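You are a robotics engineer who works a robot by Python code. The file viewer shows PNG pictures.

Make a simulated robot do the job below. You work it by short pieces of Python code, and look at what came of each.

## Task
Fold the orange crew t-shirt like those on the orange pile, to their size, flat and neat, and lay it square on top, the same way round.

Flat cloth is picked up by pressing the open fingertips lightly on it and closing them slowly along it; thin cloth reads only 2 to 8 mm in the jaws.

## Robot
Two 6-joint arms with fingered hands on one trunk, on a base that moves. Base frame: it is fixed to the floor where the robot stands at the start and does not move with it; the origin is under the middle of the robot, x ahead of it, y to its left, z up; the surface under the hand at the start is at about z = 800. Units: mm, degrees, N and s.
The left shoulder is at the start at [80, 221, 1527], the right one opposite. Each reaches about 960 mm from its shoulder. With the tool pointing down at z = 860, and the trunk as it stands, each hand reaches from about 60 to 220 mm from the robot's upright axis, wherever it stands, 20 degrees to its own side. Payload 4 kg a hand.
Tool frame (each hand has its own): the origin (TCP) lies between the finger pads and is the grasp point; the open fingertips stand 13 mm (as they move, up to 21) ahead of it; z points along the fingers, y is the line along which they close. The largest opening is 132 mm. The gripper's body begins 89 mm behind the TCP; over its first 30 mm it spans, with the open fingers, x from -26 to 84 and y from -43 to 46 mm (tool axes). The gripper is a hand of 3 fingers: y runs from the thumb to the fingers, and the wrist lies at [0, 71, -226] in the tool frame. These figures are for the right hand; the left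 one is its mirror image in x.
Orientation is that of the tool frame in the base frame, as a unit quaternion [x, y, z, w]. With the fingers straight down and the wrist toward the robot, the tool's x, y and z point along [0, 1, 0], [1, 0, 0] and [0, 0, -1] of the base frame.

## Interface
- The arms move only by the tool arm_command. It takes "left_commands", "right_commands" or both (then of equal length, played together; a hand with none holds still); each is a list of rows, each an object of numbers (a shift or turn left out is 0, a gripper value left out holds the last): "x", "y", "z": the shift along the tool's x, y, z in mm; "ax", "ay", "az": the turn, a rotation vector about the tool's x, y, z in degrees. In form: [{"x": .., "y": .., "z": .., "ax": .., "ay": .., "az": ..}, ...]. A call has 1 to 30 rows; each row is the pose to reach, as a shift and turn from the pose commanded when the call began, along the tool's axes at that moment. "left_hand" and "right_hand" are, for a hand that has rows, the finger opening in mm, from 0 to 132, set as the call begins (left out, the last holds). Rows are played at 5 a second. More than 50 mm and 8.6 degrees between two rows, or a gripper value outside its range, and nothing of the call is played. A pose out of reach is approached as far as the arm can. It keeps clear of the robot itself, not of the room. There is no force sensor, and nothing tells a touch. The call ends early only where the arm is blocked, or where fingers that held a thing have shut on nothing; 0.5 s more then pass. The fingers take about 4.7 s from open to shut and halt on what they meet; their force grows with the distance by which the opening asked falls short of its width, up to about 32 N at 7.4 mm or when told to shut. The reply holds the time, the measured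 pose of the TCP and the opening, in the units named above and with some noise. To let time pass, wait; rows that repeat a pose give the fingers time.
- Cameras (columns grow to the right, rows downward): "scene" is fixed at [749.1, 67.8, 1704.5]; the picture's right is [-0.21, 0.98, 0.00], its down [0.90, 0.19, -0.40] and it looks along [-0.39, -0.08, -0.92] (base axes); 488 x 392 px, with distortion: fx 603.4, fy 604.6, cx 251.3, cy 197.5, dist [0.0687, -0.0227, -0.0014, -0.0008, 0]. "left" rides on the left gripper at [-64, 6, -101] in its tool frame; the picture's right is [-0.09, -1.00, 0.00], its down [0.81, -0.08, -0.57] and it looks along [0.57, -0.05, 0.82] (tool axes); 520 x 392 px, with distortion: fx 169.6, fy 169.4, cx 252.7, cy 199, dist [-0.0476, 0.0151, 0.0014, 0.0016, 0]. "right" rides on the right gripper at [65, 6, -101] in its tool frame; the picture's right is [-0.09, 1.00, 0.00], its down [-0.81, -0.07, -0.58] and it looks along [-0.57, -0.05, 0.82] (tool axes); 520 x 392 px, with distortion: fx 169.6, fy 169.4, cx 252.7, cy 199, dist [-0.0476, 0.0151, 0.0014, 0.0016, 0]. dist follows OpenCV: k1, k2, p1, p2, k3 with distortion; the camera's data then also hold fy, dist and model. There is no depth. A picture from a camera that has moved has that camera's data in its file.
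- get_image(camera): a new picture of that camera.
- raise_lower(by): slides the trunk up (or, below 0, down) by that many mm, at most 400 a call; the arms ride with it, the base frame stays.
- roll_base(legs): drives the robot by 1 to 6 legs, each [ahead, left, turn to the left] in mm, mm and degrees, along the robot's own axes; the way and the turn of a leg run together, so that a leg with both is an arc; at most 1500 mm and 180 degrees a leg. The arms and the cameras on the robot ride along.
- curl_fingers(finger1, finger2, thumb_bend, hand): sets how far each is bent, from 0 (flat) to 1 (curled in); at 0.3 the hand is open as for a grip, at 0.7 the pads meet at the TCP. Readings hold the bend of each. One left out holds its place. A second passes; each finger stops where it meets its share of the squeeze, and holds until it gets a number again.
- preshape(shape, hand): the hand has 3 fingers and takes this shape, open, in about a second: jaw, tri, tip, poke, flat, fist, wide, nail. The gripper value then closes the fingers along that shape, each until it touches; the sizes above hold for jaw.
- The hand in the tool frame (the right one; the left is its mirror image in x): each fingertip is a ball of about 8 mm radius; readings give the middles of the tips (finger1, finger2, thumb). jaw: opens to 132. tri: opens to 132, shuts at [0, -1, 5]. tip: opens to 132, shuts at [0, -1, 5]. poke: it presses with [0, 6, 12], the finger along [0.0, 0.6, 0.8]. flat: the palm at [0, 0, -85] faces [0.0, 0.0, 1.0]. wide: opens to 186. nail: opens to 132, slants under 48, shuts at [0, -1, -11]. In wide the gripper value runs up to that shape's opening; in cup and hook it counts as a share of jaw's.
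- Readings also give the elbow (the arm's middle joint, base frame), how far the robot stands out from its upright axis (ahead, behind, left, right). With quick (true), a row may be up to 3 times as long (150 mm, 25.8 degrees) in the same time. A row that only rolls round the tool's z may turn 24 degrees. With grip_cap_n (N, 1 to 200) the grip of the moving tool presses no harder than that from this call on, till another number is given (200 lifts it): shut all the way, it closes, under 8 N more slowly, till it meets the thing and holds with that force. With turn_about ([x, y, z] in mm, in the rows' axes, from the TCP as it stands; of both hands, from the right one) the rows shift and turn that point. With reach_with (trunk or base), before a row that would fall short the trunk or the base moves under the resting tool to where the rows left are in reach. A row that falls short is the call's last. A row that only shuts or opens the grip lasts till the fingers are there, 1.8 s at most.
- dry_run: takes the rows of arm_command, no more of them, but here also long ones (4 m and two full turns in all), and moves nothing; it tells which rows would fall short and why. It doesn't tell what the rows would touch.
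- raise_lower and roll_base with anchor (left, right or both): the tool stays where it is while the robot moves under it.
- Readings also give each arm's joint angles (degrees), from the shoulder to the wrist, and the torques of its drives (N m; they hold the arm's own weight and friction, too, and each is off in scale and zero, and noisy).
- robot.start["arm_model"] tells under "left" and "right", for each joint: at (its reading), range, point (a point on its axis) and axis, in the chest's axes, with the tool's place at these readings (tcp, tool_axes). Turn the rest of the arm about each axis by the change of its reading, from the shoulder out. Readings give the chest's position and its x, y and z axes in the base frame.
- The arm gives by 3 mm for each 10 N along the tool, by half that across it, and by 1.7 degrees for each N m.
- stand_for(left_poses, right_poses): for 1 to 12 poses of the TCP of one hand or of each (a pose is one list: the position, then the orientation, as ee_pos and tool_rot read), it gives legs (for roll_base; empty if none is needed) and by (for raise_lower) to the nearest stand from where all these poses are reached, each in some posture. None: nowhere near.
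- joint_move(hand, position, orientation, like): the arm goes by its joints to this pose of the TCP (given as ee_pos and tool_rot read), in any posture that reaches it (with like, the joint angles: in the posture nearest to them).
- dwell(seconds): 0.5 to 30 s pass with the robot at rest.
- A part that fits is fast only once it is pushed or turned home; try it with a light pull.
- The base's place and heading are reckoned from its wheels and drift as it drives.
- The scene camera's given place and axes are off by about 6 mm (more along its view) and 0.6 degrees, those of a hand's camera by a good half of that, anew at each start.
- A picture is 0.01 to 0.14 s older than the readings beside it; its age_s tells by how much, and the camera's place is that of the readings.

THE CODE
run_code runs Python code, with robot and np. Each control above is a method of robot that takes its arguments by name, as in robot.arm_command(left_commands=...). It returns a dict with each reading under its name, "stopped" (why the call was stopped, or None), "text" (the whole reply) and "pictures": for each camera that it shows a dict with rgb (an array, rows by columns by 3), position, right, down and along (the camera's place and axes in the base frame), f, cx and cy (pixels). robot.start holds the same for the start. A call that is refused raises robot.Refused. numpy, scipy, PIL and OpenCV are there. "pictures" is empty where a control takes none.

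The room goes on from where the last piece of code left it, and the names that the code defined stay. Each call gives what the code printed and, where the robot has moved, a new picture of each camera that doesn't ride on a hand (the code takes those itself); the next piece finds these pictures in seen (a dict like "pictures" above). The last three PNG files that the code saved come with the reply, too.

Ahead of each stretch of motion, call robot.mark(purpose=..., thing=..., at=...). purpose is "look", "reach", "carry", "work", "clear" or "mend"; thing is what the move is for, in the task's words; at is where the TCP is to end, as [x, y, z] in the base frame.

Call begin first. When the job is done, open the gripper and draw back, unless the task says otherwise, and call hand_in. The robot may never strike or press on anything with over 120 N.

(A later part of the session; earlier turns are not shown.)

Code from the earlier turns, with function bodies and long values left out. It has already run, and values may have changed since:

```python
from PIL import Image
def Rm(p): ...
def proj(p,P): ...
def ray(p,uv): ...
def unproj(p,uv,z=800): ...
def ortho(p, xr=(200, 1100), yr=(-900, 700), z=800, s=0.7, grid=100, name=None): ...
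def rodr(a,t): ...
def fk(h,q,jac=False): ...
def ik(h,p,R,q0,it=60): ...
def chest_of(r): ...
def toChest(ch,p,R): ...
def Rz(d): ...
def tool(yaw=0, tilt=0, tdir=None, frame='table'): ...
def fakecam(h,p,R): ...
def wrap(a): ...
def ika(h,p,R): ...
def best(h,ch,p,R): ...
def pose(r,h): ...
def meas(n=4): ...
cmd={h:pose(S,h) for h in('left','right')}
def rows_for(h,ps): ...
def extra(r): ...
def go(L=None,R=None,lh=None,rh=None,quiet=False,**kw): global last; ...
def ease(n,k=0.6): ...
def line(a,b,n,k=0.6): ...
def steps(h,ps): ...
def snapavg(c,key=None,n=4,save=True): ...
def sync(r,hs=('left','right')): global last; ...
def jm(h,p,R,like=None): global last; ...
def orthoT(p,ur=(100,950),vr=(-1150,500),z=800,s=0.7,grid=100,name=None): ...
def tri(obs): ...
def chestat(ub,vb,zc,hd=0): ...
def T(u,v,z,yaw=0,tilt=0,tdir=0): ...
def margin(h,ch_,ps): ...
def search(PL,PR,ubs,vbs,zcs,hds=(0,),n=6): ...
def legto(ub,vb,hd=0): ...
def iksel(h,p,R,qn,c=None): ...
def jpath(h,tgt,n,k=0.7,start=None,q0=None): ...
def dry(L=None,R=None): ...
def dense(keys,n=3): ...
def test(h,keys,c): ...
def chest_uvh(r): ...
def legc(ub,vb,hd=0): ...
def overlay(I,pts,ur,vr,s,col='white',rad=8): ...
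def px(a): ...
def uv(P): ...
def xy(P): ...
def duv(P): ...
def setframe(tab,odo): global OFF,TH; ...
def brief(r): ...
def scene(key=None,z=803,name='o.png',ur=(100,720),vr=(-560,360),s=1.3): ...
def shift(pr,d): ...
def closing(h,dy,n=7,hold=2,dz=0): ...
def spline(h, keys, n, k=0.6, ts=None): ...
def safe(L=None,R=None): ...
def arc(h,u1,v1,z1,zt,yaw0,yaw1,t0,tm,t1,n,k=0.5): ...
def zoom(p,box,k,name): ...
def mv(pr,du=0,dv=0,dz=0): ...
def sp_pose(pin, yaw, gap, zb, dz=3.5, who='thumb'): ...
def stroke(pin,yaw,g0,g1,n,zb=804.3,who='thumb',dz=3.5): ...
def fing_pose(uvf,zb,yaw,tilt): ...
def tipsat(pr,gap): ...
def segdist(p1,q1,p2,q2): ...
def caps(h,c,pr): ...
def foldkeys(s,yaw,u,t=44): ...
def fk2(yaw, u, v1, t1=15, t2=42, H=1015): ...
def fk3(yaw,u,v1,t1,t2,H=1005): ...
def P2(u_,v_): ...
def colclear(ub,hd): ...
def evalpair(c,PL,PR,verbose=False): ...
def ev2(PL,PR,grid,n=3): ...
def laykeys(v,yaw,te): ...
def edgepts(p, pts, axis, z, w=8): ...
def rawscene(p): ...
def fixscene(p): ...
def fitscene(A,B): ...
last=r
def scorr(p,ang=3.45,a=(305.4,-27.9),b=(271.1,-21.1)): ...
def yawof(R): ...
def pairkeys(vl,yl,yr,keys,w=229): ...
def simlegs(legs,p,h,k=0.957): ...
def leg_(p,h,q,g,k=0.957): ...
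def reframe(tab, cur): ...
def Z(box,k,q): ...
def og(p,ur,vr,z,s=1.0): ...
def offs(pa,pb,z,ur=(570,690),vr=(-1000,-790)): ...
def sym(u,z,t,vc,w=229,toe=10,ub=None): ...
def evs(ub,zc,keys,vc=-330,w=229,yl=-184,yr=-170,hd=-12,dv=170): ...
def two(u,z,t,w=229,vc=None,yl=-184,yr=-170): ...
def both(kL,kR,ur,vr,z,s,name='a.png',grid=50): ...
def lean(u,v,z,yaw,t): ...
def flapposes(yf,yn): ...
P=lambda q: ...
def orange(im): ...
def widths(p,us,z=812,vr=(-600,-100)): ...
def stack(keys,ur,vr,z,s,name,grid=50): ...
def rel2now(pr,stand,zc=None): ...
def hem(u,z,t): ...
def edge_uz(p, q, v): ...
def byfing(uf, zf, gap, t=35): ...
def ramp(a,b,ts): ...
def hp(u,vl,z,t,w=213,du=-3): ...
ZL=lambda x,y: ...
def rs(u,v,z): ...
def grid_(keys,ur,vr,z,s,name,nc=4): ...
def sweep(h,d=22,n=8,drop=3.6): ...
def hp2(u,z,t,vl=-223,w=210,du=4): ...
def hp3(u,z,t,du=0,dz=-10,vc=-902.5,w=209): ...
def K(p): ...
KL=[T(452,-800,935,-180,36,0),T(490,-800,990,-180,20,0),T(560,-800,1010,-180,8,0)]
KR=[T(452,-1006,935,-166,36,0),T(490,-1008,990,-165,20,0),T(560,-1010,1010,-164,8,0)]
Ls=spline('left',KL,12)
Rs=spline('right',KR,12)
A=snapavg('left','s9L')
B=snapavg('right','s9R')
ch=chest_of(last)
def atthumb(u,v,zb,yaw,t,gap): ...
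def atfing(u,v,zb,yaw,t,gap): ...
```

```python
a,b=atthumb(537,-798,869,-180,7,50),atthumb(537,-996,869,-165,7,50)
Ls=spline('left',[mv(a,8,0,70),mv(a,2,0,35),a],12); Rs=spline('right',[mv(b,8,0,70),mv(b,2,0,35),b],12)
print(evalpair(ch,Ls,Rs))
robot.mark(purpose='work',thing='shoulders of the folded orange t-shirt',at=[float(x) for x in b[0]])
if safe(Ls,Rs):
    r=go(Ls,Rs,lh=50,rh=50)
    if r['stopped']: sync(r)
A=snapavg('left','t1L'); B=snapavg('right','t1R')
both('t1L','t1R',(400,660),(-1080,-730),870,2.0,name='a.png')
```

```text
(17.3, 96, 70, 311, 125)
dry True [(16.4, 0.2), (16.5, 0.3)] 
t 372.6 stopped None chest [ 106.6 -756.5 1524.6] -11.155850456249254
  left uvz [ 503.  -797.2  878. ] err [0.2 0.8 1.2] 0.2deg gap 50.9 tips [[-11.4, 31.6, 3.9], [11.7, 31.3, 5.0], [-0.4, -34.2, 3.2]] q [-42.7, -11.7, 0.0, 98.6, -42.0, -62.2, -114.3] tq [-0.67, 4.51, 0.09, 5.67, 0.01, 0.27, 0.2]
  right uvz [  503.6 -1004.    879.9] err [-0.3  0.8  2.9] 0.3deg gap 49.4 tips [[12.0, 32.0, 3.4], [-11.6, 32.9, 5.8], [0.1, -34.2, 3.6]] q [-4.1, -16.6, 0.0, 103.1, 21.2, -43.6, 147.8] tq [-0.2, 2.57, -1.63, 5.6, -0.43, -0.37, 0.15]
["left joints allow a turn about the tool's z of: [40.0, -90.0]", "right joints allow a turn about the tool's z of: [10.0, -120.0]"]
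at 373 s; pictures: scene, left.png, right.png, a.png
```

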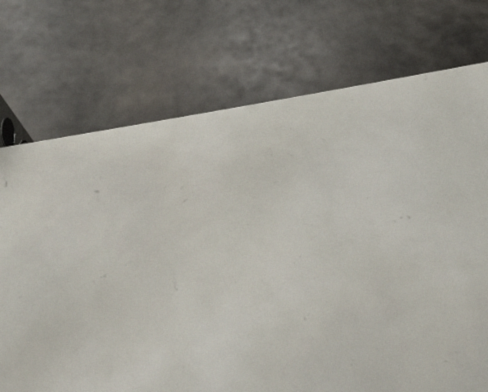

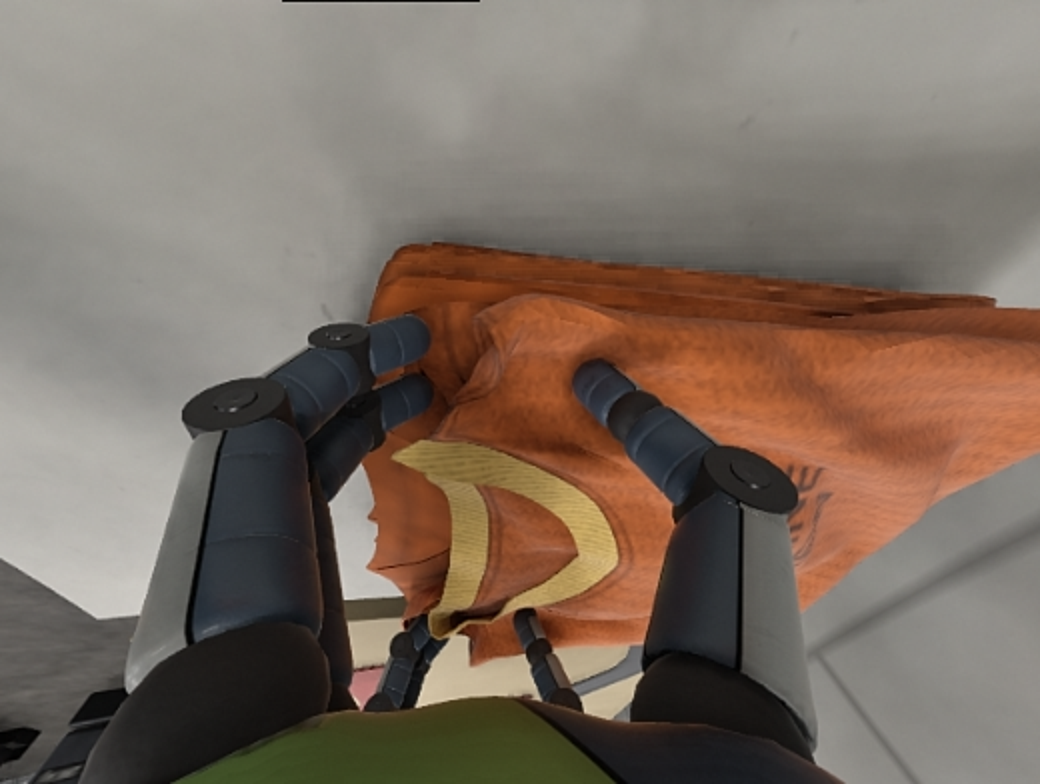

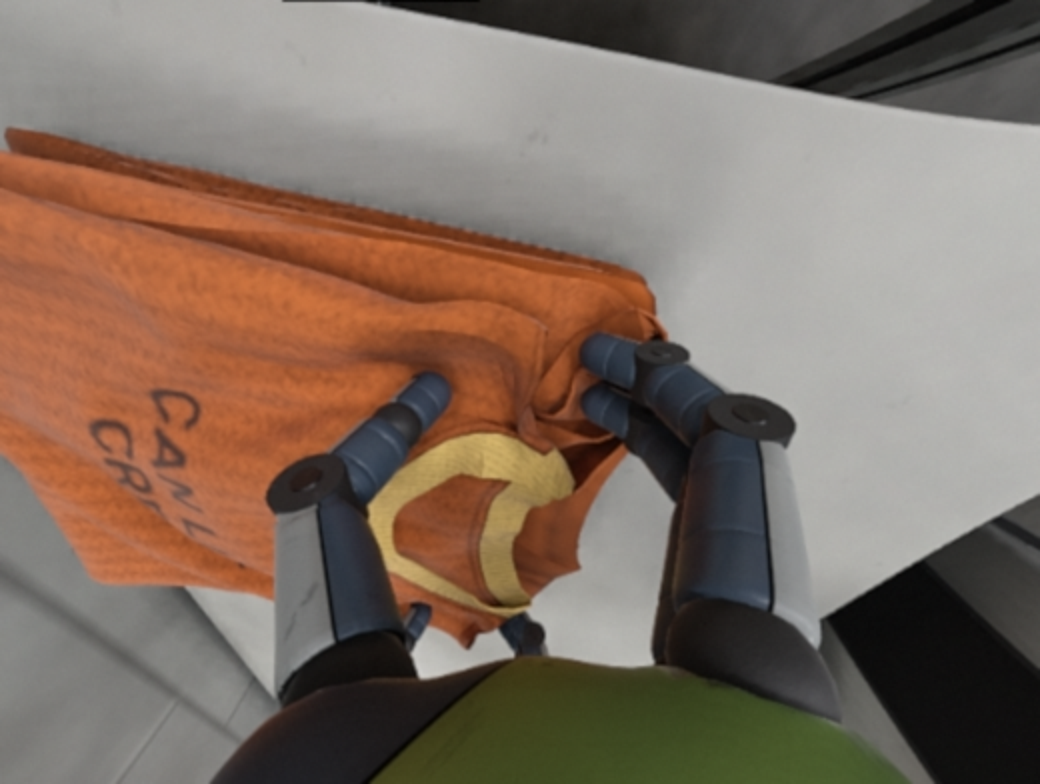

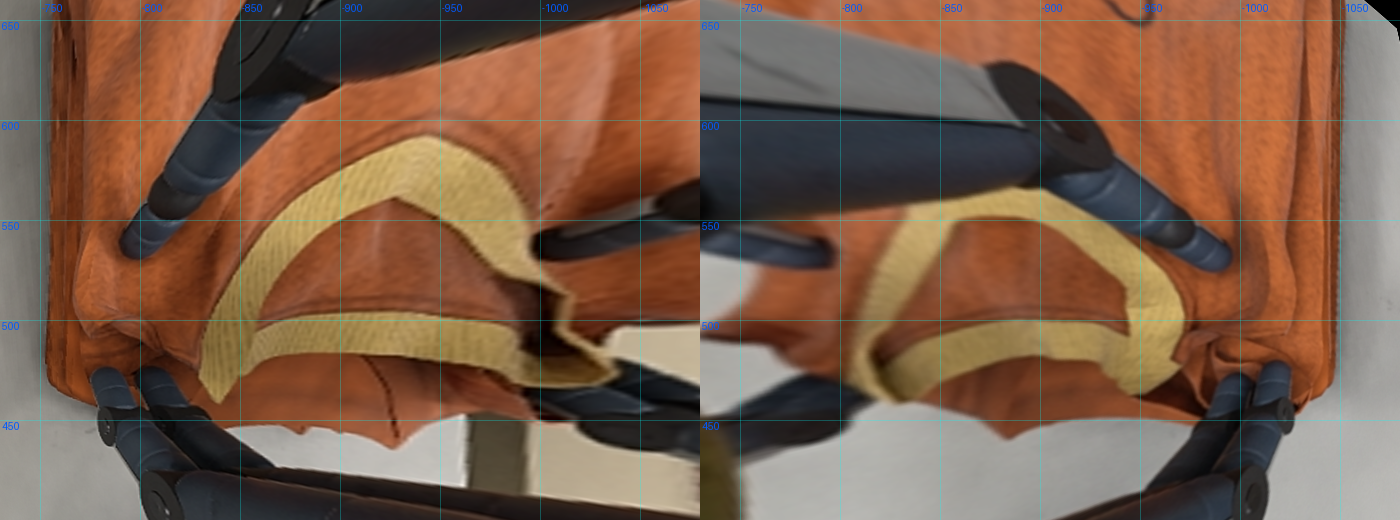

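```python
ks=[(537,870,3),(537,871,-3),(536,872,-9),(533,872,-13),(528,872,-14),(522,872,-14),(517,872,-14),(515,872,-14)]
Lk=[atthumb(u,-798,z,-180,t,50) for u,z,t in ks]; Rk=[atthumb(u,-996,z,-165,t,50) for u,z,t in ks]
print(evalpair(ch,Lk,Rk))
robot.mark(purpose='work',thing='shoulders of the folded orange t-shirt',at=[float(x) for x in Rk[-1][0]])
if safe(Lk,Rk):
    r=go(Lk,Rk)
    if r['stopped']: sync(r)
A=snapavg('left','t2L'); B=snapavg('right','t2R')
grid_(['t1L','t1R','t2L','t2R'],(400,660),(-1080,-730),875,2.0,'a.png',nc=2)
```

```text
(13.5, 96, 79, 331, 129)
dry True [(6.0, 6.0), (6.0, 6.0)] 
t 374.7 stopped None chest [ 108.7 -757.4 1524.4] -11.155850456249254
  left uvz [ 484.1 -797.7  891.1] err [ 1.1  0.3 -1. ] 0.3deg gap 50.2 tips [[-11.9, 33.3, 5.7], [12.3, 33.6, 5.1], [0.6, -35.2, 4.7]] q [-34.1, -6.1, 0.0, 99.1, -19.1, -74.9, -132.7] tq [-0.56, 6.29, 0.11, 7.78, 0.01, 0.05, 0.11]
  right uvz [  483.7 -1004.4   892.2] err [-0.4  0.4  0.4] 0.3deg gap 49.8 tips [[11.8, 32.8, 4.8], [-11.6, 32.9, 5.8], [0.1, -34.2, 3.6]] q [-5.5, -7.8, 0.0, 100.9, 12.6, -69.6, 158.5] tq [0.44, 6.01, -1.73, 7.99, -0.4, -0.36, 0.06]
["left joints allow a turn about the tool's z of: [30.0, -70.0]", "right joints allow a turn about the tool's z of: [10.0, -80.0]"]
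at 375 s; pictures: scene, left.png, right.png, a.png
```

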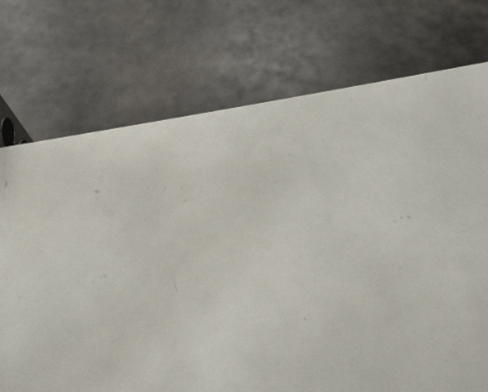

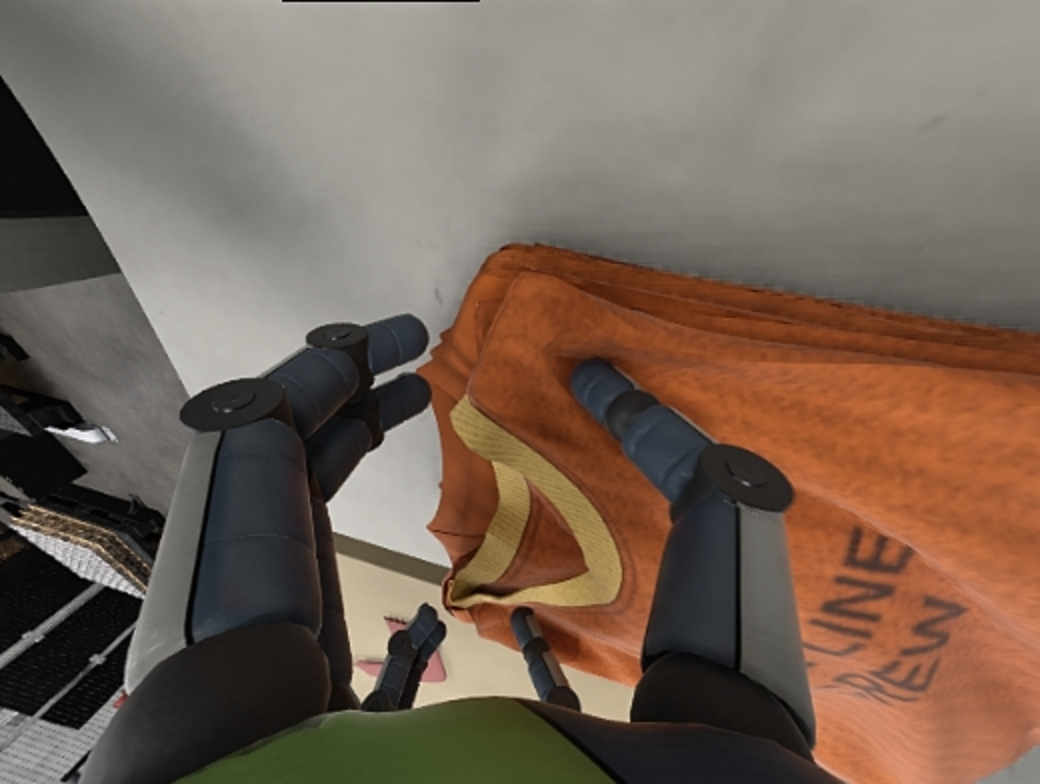

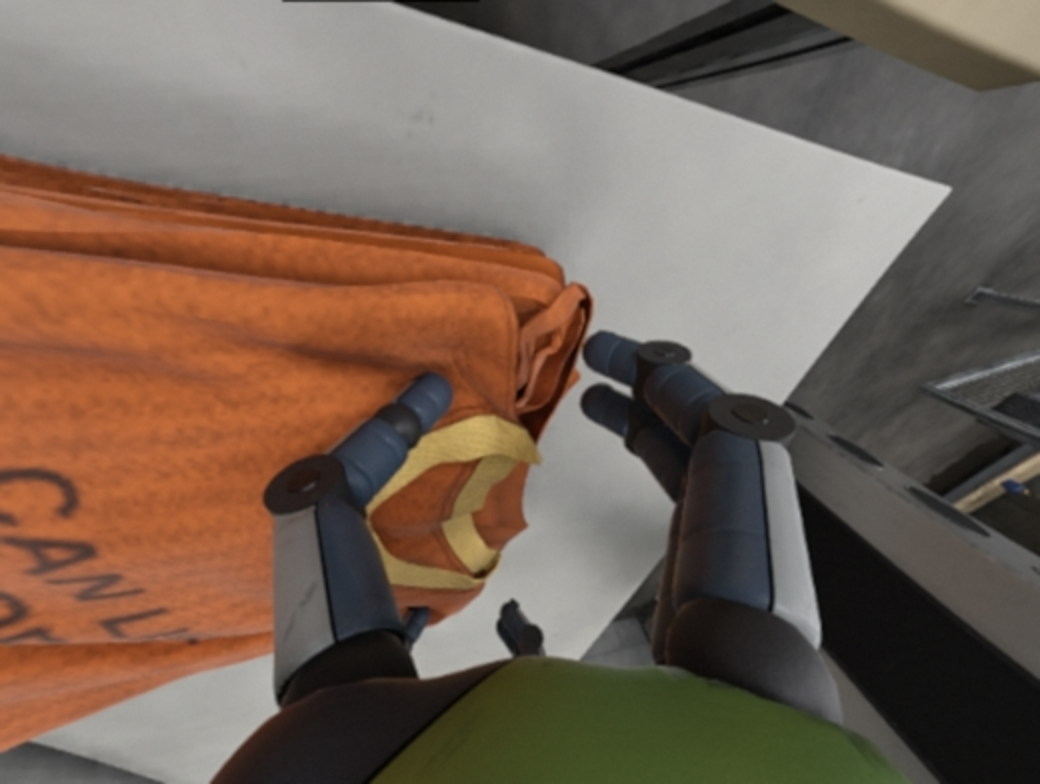

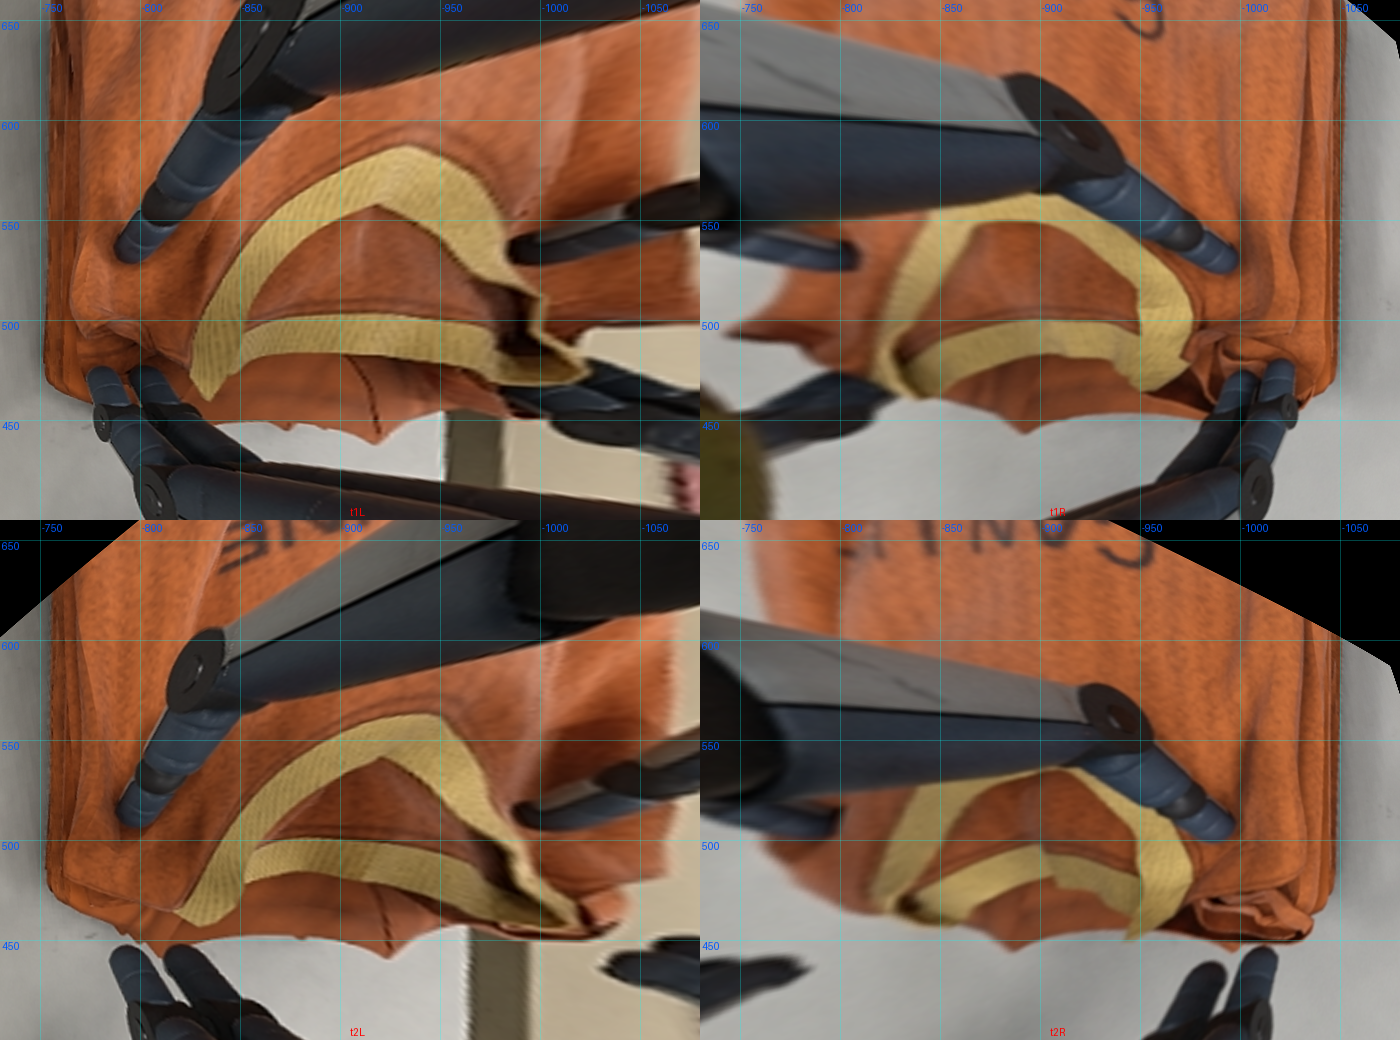

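```python
Image.fromarray(B['rgb']).crop((215,115,325,245)).resize((990,1170),Image.BICUBIC).save('c.png')
Image.fromarray(A['rgb']).crop((195,110,325,330)).resize((715,1210),Image.BICUBIC).save('b.png')
for nm,a_,b_ in[('R hem corner',(468,618),(582,286)),('R shoulder',(482,636),(507,290)),('collarR tip',(449,606),(541,462)),('collarL tip',(450,415),(487,583)),('pile collarR',(427,526),(578,380))]:
    print(nm,tri([(A,px(a_)),(B,px(b_))]))
print('pile collarL',tri([(A,px((417,370))),(B,px((527,525)))]))
```

```text
R hem corner (array([  465.2, -1036.6,   877.6]), [np.float64(7.1), np.float64(7.1)])
R shoulder (array([  486.4, -1034.4,   884.1]), [np.float64(0.0), np.float64(0.0)])
collarR tip (array([ 463.8, -968.5,  897.2]), [np.float64(0.8), np.float64(0.8)])
collarL tip (array([ 460.7, -826. ,  879. ]), [np.float64(1.8), np.float64(1.8)])
pile collarR (array([ 424.1, -974.7,  843.4]), [np.float64(0.7), np.float64(0.7)])
pile collarL (array([ 422.9, -832.6,  840.5]), [np.float64(0.8), np.float64(0.8)])
at 375 s; pictures: c.png, b.png
```

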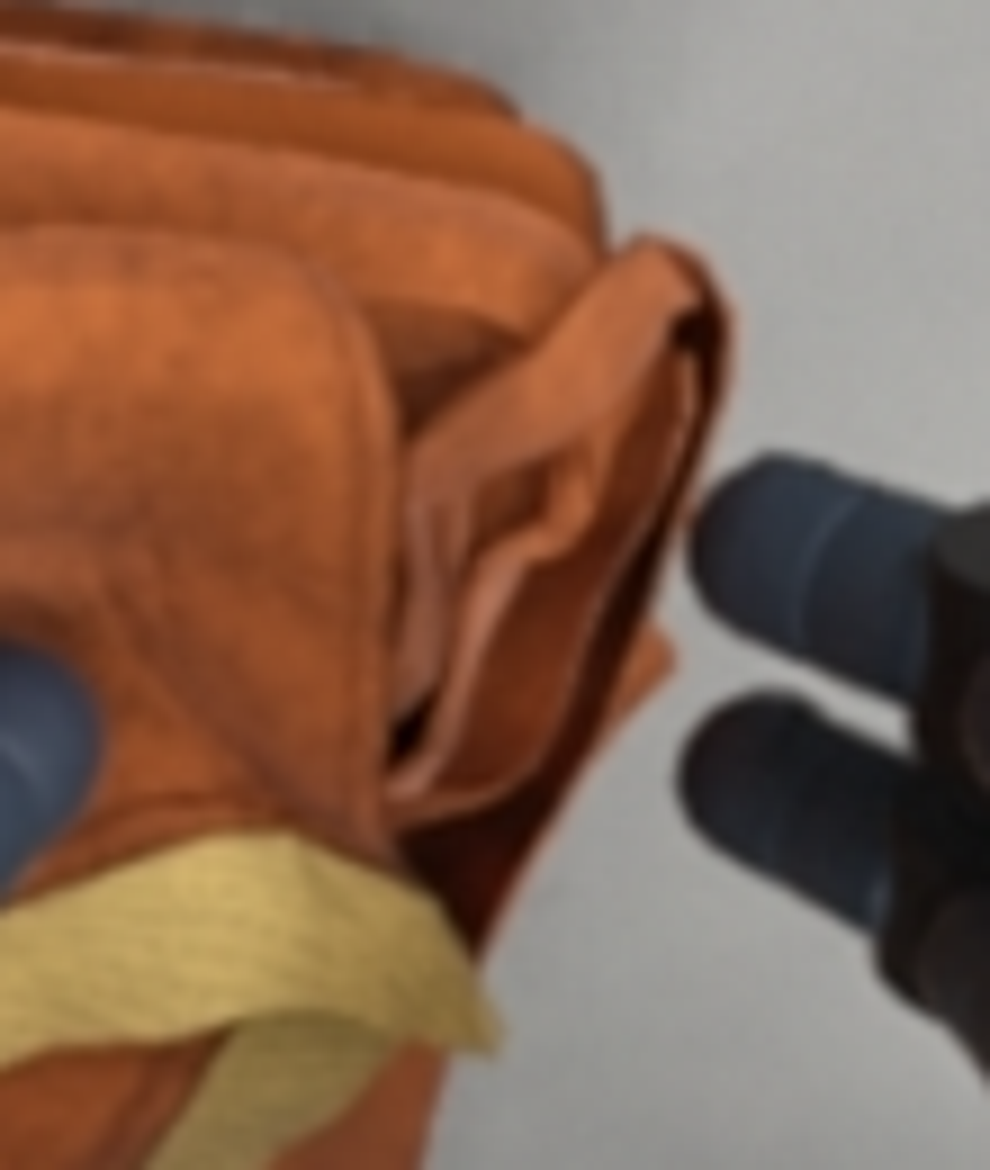

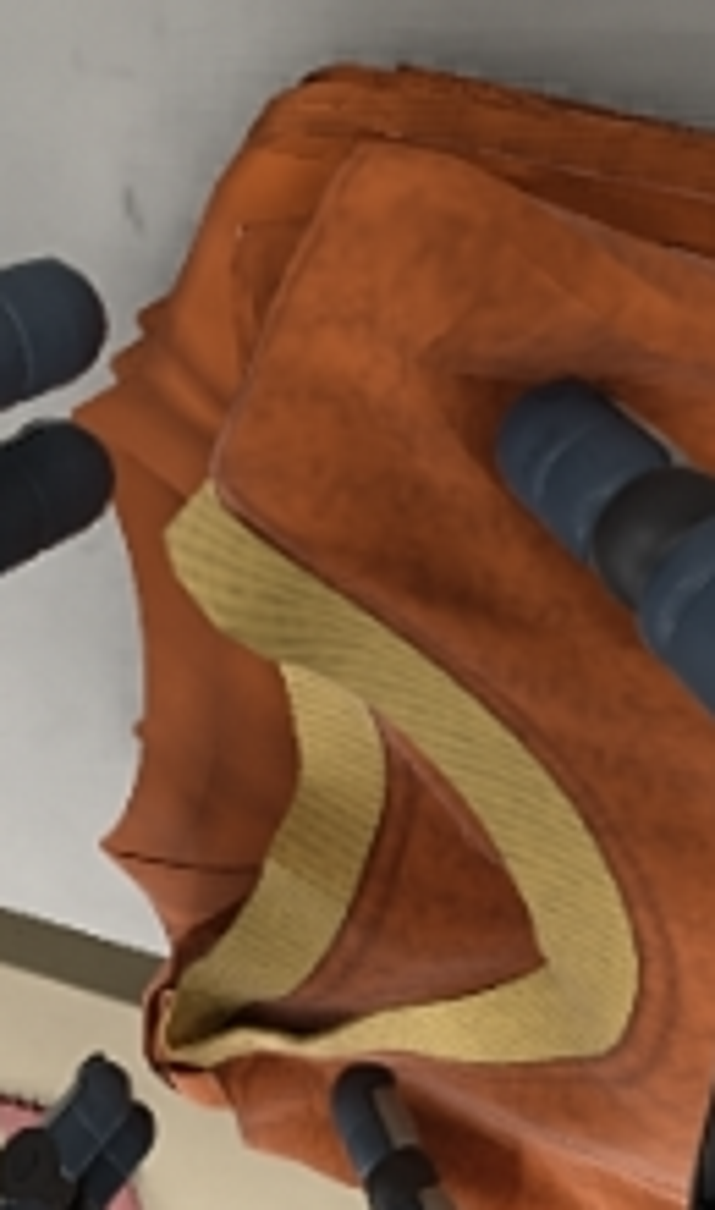

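```python
ks=[(512,871.5,-14),(507,871,-14),(501,871,-14),(496,871,-14),(493,871,-14)]
Lk=[atthumb(u,-798,z,-180,t,50) for u,z,t in ks]; Rk=[atthumb(u,-997,z,-165,t,50) for u,z,t in ks]
robot.mark(purpose='work',thing='shoulders of the folded orange t-shirt',at=[float(x) for x in Rk[-1][0]])
if safe(Lk,Rk):
    r=go(Lk,Rk)
    if r['stopped']: sync(r)
A=snapavg('left','t3L'); B=snapavg('right','t3R')
grid_(['t2L','t2R','t3L','t3R'],(400,660),(-1080,-730),878,2.0,'a.png',nc=2)
```

```text
dry True [(6.0, 0.0), (6.0, 0.0)] 
t 377.8 stopped None chest [ 108.6 -757.3 1524.4] -11.161361892520778
  left uvz [ 461.5 -797.7  890.3] err [ 0.5  0.3 -0.8] 0.3deg gap 50.5 tips [[-11.9, 33.3, 5.7], [12.3, 33.6, 5.1], [-0.3, -33.8, 4.3]] q [-36.9, -8.4, 0.0, 101.2, -19.9, -75.7, -129.9] tq [-0.82, 5.11, 0.06, 7.76, -0.13, 0.03, 0.14]
  right uvz [  462.1 -1005.2   891.3] err [0.  0.6 0.5] 0.3deg gap 49.4 tips [[11.8, 32.8, 4.8], [-11.6, 32.9, 5.8], [-0.3, -34.1, 4.9]] q [-5.0, -11.1, 0.0, 103.8, 12.8, -69.3, 157.8] tq [0.36, 5.66, -1.72, 7.78, -0.34, -0.3, 0.09]
["left joints allow a turn about the tool's z of: [30.0, -60.0]", "right joints allow a turn about the tool's z of: [10.0, -80.0]"]
at 378 s; pictures: scene, left.png, right.png, a.png
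```

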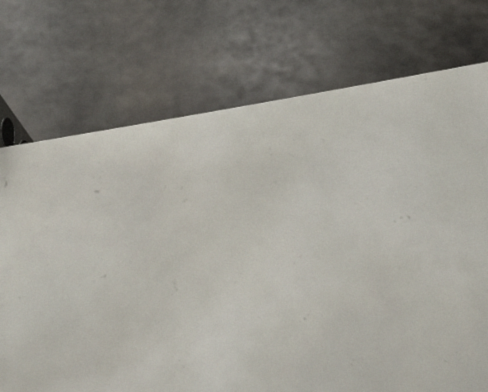

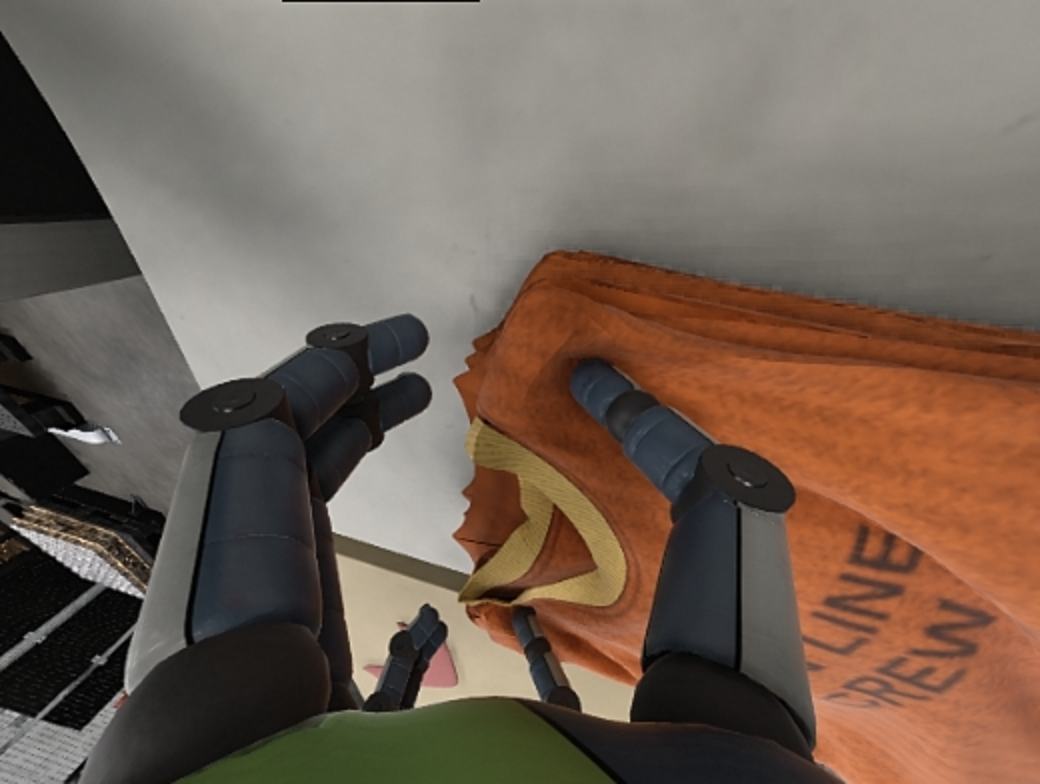

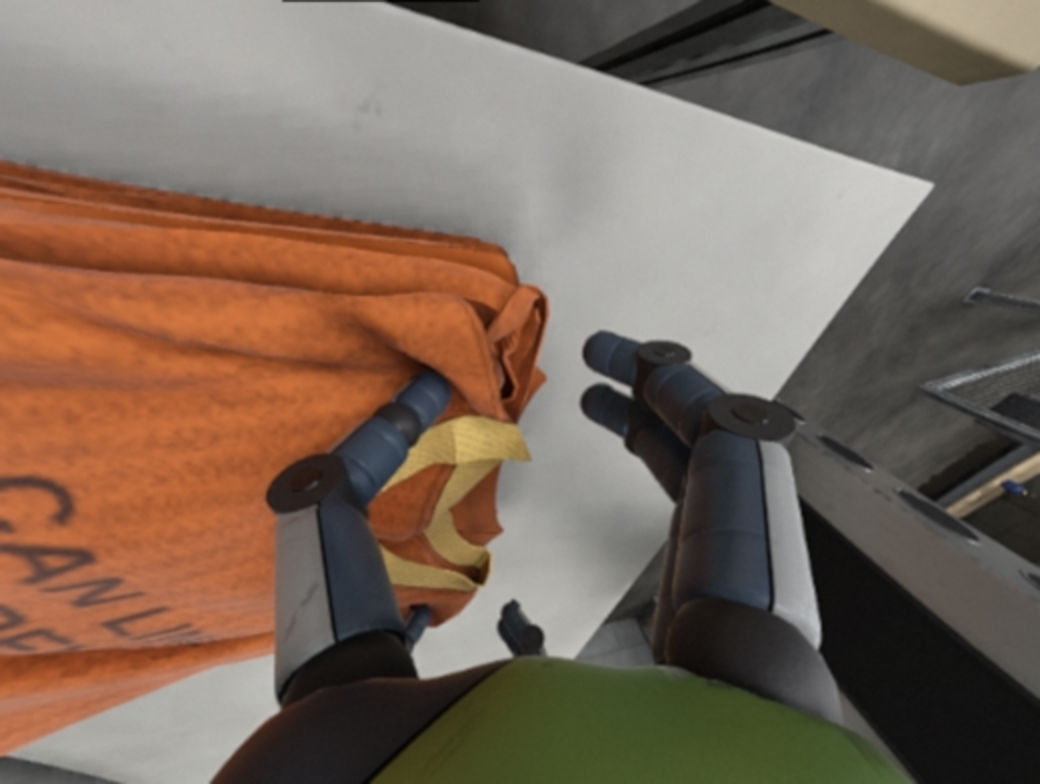

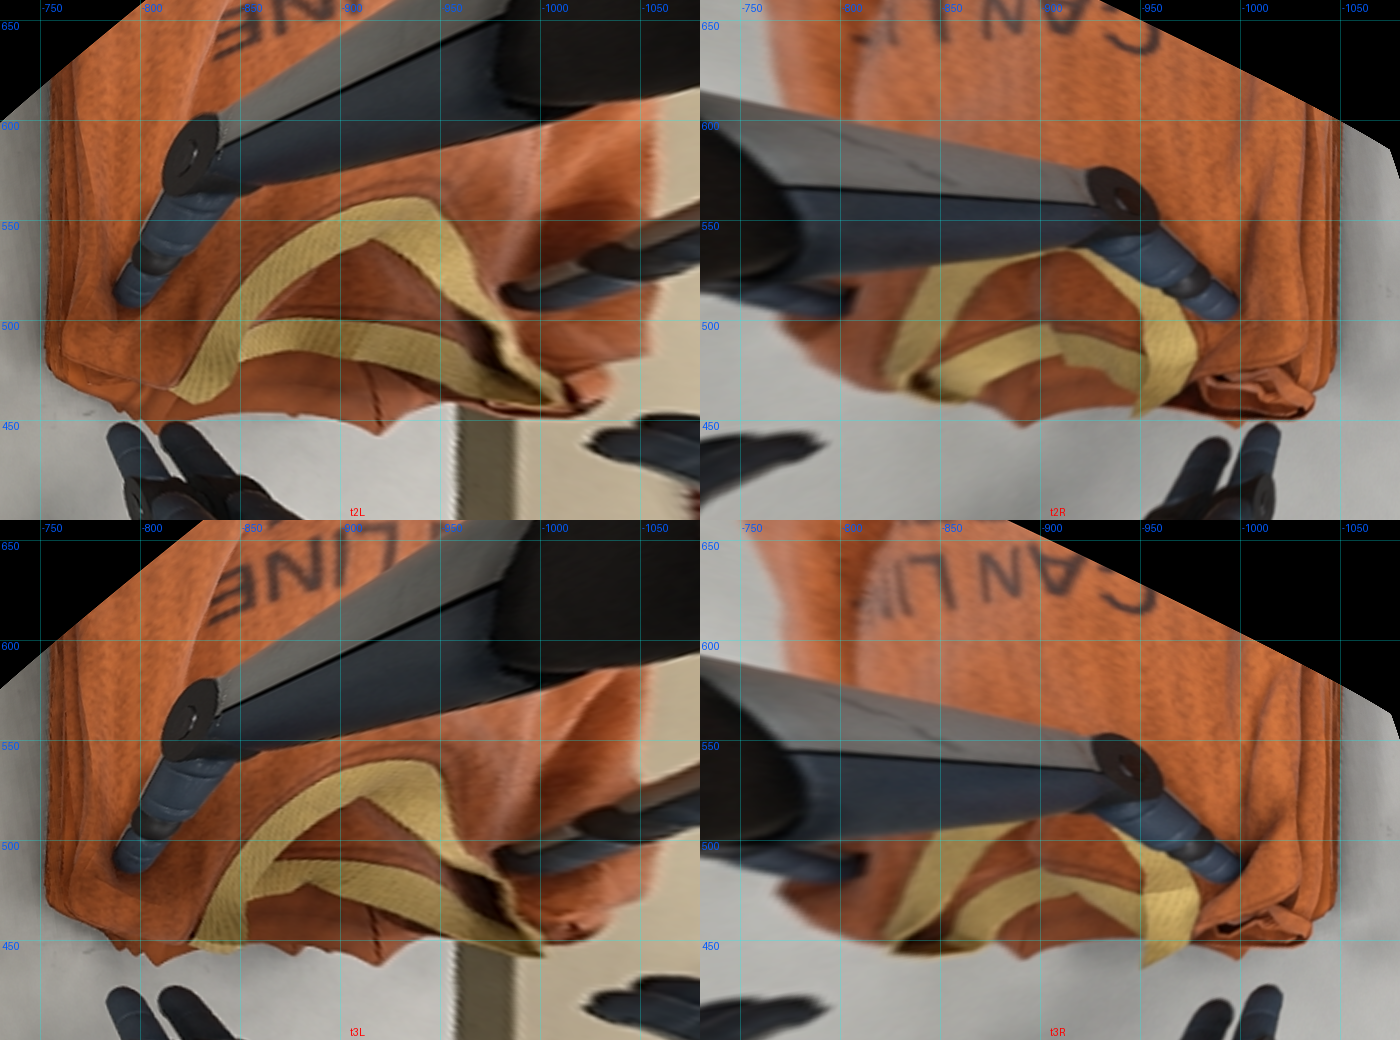

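```python
KL=[mv(cmd['left'],2,0,35),T(520,-802,975,-180,-6,0),T(620,-805,1000,-180,0,0)]
KR=[mv(cmd['right'],4,0,35),T(520,-1005,975,-165,-6,0),T(620,-1005,1000,-165,0,0)]
Ls=spline('left',KL,11); Rs=spline('right',KR,11)
print(evalpair(ch,Ls,Rs))
robot.mark(purpose='reach',thing='fold of the orange t-shirt',at=[float(x) for x in Rs[-1][0]])
if safe(Ls,Rs):
    r=go(Ls,Rs,lh=90,rh=90)
    if r['stopped']: sync(r)
A=snapavg('left','t4L',n=8); B=snapavg('right','t4R',n=8)
both('t4L','t4R',(380,860),(-1120,-680),885,1.6,name='a.png')
```

```text
(11.9, 89, 94, 235, 152)
dry True [(24.1, 2.3), (22.9, 2.3)] 
t 380.6 stopped None chest [ 109.8 -757.5 1524.4] -11.155850456249254
  left uvz [ 619.6 -804.   999.3] err [-0.4  1.  -0.7] 0.1deg gap 88.9 tips [[-12.2, 53.0, 5.3], [11.9, 51.3, 4.8], [-0.7, -54.5, 3.6]] q [-26.7, 4.5, 0.0, 104.0, -23.9, -76.1, -143.1] tq [-0.76, 9.91, -0.02, 7.96, -0.38, 0.49, 0.16]
  right uvz [  620.  -1004.4  1000.5] err [0.  0.6 0.5] 0.2deg gap 90.1 tips [[12.0, 52.7, 5.0], [-12.4, 53.1, 5.7], [0.5, -53.7, 4.4]] q [-6.4, 5.2, 0.0, 103.4, 13.5, -70.6, 160.0] tq [0.51, 10.83, -2.03, 8.17, -0.29, 0.08, 0.01]
["left joints allow a turn about the tool's z of: [20.0, -70.0]", "right joints allow a turn about the tool's z of: [10.0, -80.0]"]
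at 381 s; pictures: scene, left.png, right.png, a.png
```

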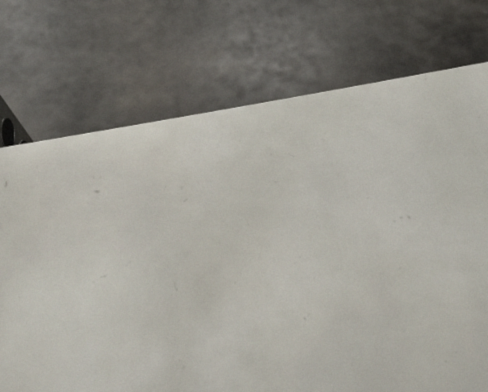

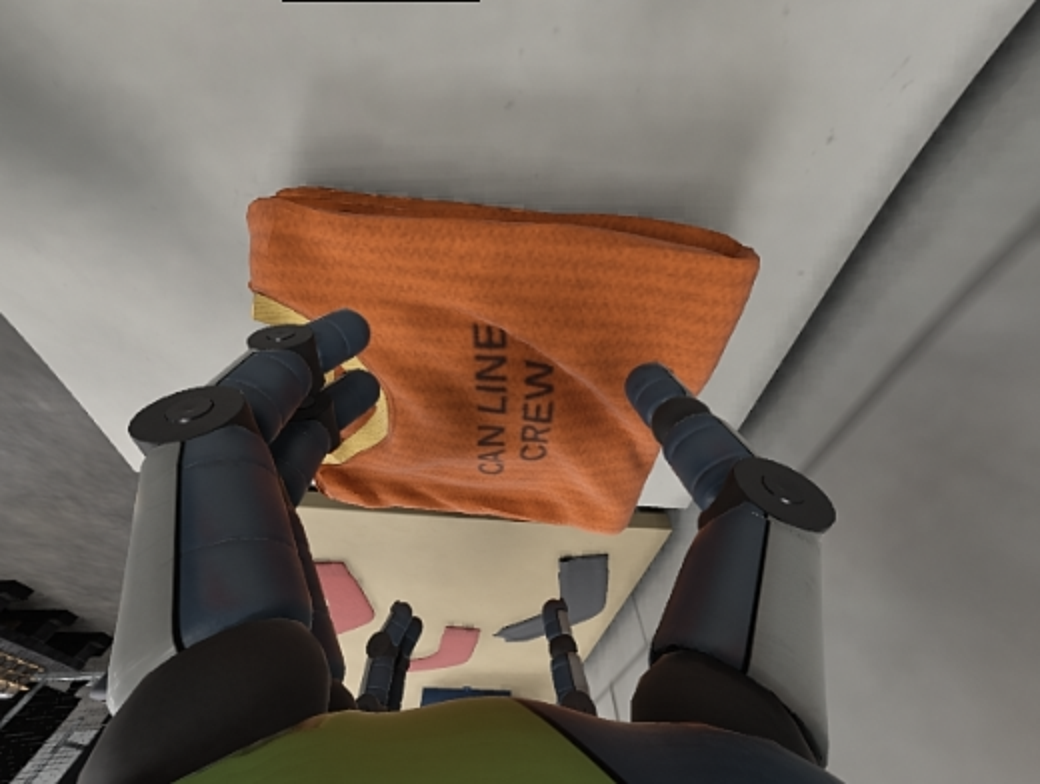

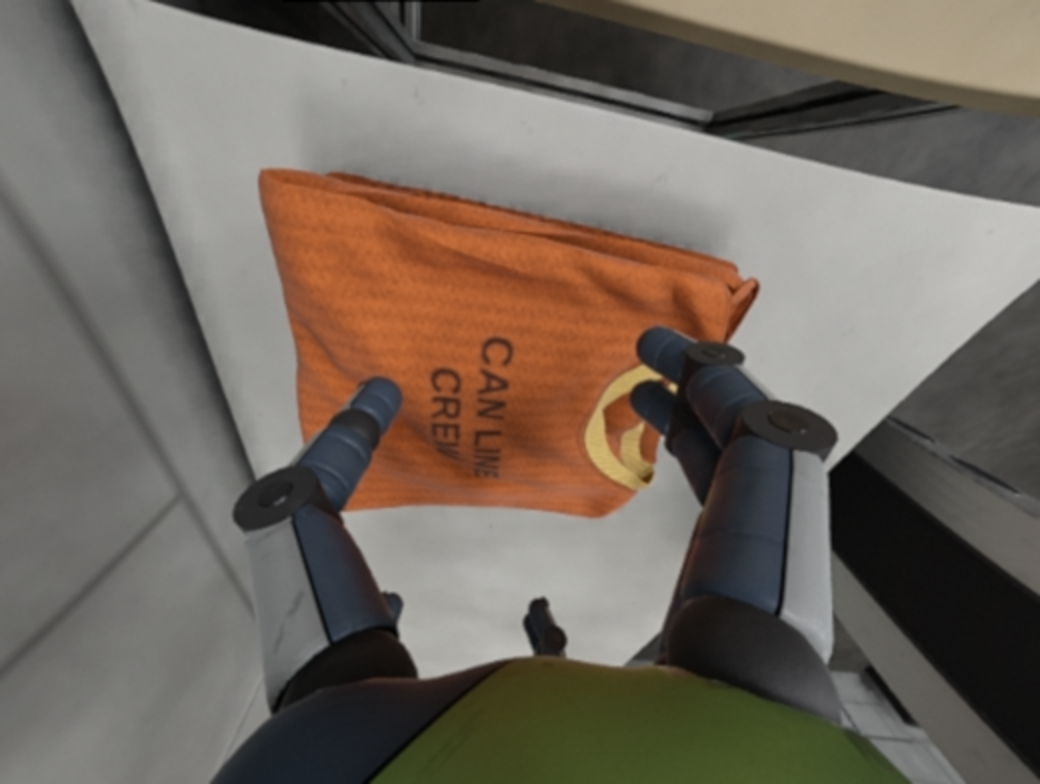

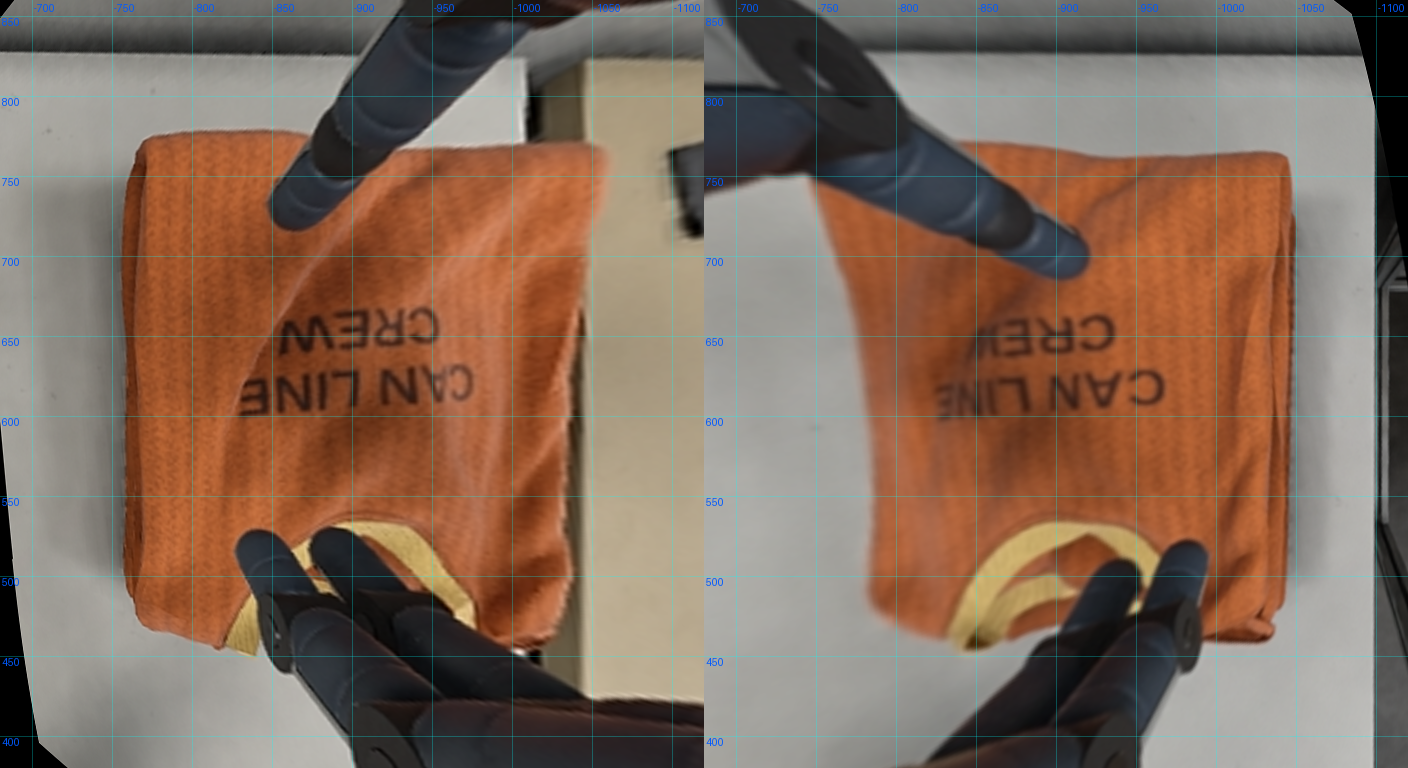

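```python
from scipy.ndimage import gaussian_filter as gf
def sweepz(pa,pb,ur=(420,800),vr=(-1070,-740),zs=np.arange(855,925,1.5),sg=9):
    sc=[]
    for z in zs:
        ims=[]
        for p in(pa,pb):
            im=np.asarray(orthoT(p,ur,vr,z,1.0,0)).astype(float); g=np.log(im[...,0]+im[...,1]+5)
            g=gf(g,1.6)-gf(g,6); ims.append(g)
        a,b=ims; sc.append(gf(a*b,sg)/np.sqrt(gf(a*a,sg)*gf(b*b,sg)+1e-12))
    sc=np.array(sc); return zs[sc.argmax(0)],sc.max(0)
def showz(Z,C,ur=(420,800),vr=(-1070,-740)):
    print('     '+' '.join('%5d'%v for v in range(-780,-1041,-20)))
    for u in range(770,440,-20):
        print(u,' '.join(('%5d'%Z[ur[1]-u,vr[1]-v] if C[ur[1]-u,vr[1]-v]>0.55 else '    .') for v in range(-780,-1041,-20)))
Z,C=sweepz(A,B); showz(Z,C)
for nm,a_,b_ in[('farR',(619,531),(263,171)),('Lsh',(250,205),(604,516)),('collarL',(253,320),(648,488)),('Rhem',(326,494),(758,283))]:
    print(nm,tri([(A,px(a_)),(B,px(b_))]))
print(uv(A['position']),uv(B['position']))
```

```text
-780  -800  -820  -840  -860  -880  -900  -920  -940  -960  -980 -1000 -1020 -1040
770     .     .     .     .     .     .     .     .     .     .     .     .     .     .
750     .     .     .     .     .     .     .     .   913     .   859     .     .     .
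730     .     .     .     .     .     .     .     .   912     .     .     .     .   919
710     .     .     .   906     .     .     .     .     .   862     .   892     .   921
690     .     .     .   906     .     .     .     .     .     .     .   886     .     .
670     .     .     .     .     .     .     .     .     .     .     .   885   856     .
650     .     .     .   888     .     .     .     .     .   897     .   883   858   882
630     .     .     .     .     .     .   898     .     .   891   891   883   903   880
610   867     .     .     .     .   898   898   901     .   865   889   886   903     .
590   865     .   886   888   897   855   898   901     .     .     .   906   886     .
570   865   904   885   856   891   895   889   862     .     .     .   883   886     .
550   864     .     .   855     .     .     .   891     .     .     .   883   886     .
530   868   910     .     .     .     .     .   874   880     .     .     .   886     .
510   868     .     .     .     .     .     .     .     .     .     .     .   888     .
490     .   876     .     .     .     .     .     .     .     .     .     .     .     .
470     .     .     .     .     .     .     .     .     .     .     .     .     .     .
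450   862     .     .     .     .     .     .     .     .     .     .     .     .     .
farR (array([  760.2, -1044. ,   890.1]), [np.float64(2.1), np.float64(2.1)])
Lsh (array([ 466.9, -770.1,  873.7]), [np.float64(3.2), np.float64(3.2)])
collarL (array([ 452.6, -838.5,  887.5]), [np.float64(0.8), np.float64(0.8)])
Rhem (array([  455. , -1032.8,   875.9]), [np.float64(0.2), np.float64(0.2)])
[ 613.9 -738.6 1100.2] [  630.1 -1067.5  1100.8]
at 381 s; pictures: none, as the robot has not moved
```

```python
ch=chest_of(last)
def fp(ul,vl,ur,vr,z,t=8,g=40): return atfing(ul,vl,z,-180,t,g),atfing(ur,vr,z,-165,t,g)
for k in[(751,-797,745,-942,864),(750,-842,744,-982,864),(747,-884,743,-1022,864)]:
    a,b=fp(*k); print(k,evalpair(ch,[a],[b]))
ks=[fp(735,-799,730,-955,950,6),fp(751,-797,745,-944,905),fp(751,-797,745,-942,864)]
Ls=spline('left',[k[0] for k in ks],14); Rs=spline('right',[k[1] for k in ks],14)
print(evalpair(ch,Ls,Rs))
robot.mark(purpose='work',thing='fold of the orange t-shirt',at=[float(x) for x in Rs[-1][0]])
if safe(Ls,Rs):
    r=go(Ls,Rs,lh=40,rh=40)
    if r['stopped']: sync(r)
A=snapavg('left','u1L'); B=snapavg('right','u1R')
```

```text
(751, -797, 745, -942, 864) (13.2, 27, 263, 87, 129)
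(750, -842, 744, -982, 864) (20.0, 22, 282, 88, 129)
(747, -884, 743, -1022, 864) (8.9, 20, 300, 91, 129)
(8.7, 27, 167, 87, 129)
dry True [(20.8, 0.9), (21.3, 0.9)] 
t 384.1 stopped None chest [ 109.  -757.  1524.6] -11.155850456249254
  left uvz [ 779.  -796.7  884.4] err [0.4 0.3 3.5] 0.2deg gap 39.1 tips [[-11.5, 26.5, 3.6], [11.7, 25.7, 5.1], [-0.6, -28.8, 3.7]] q [-17.1, 22.2, 0.0, 58.5, -32.4, -40.8, -134.6] tq [-0.44, 12.32, 0.03, 4.42, 0.19, 0.29, 0.14]
  right uvz [ 770.5 -933.6  882.2] err [-1.   1.1  1.4] 0.1deg gap 40.3 tips [[11.8, 26.9, 5.5], [-12.0, 26.9, 4.7], [0.7, -29.7, 4.0]] q [-15.2, 26.7, 0.0, 51.1, 12.9, -30.8, 160.0] tq [0.52, 16.91, -1.87, 6.93, -0.35, -0.02, 0.01]
["left joints allow a turn about the tool's z of: [20.0, -70.0]", "right joints allow a turn about the tool's z of: [0.0, -60.0]"]
at 384 s; pictures: scene, left.png, right.png
```

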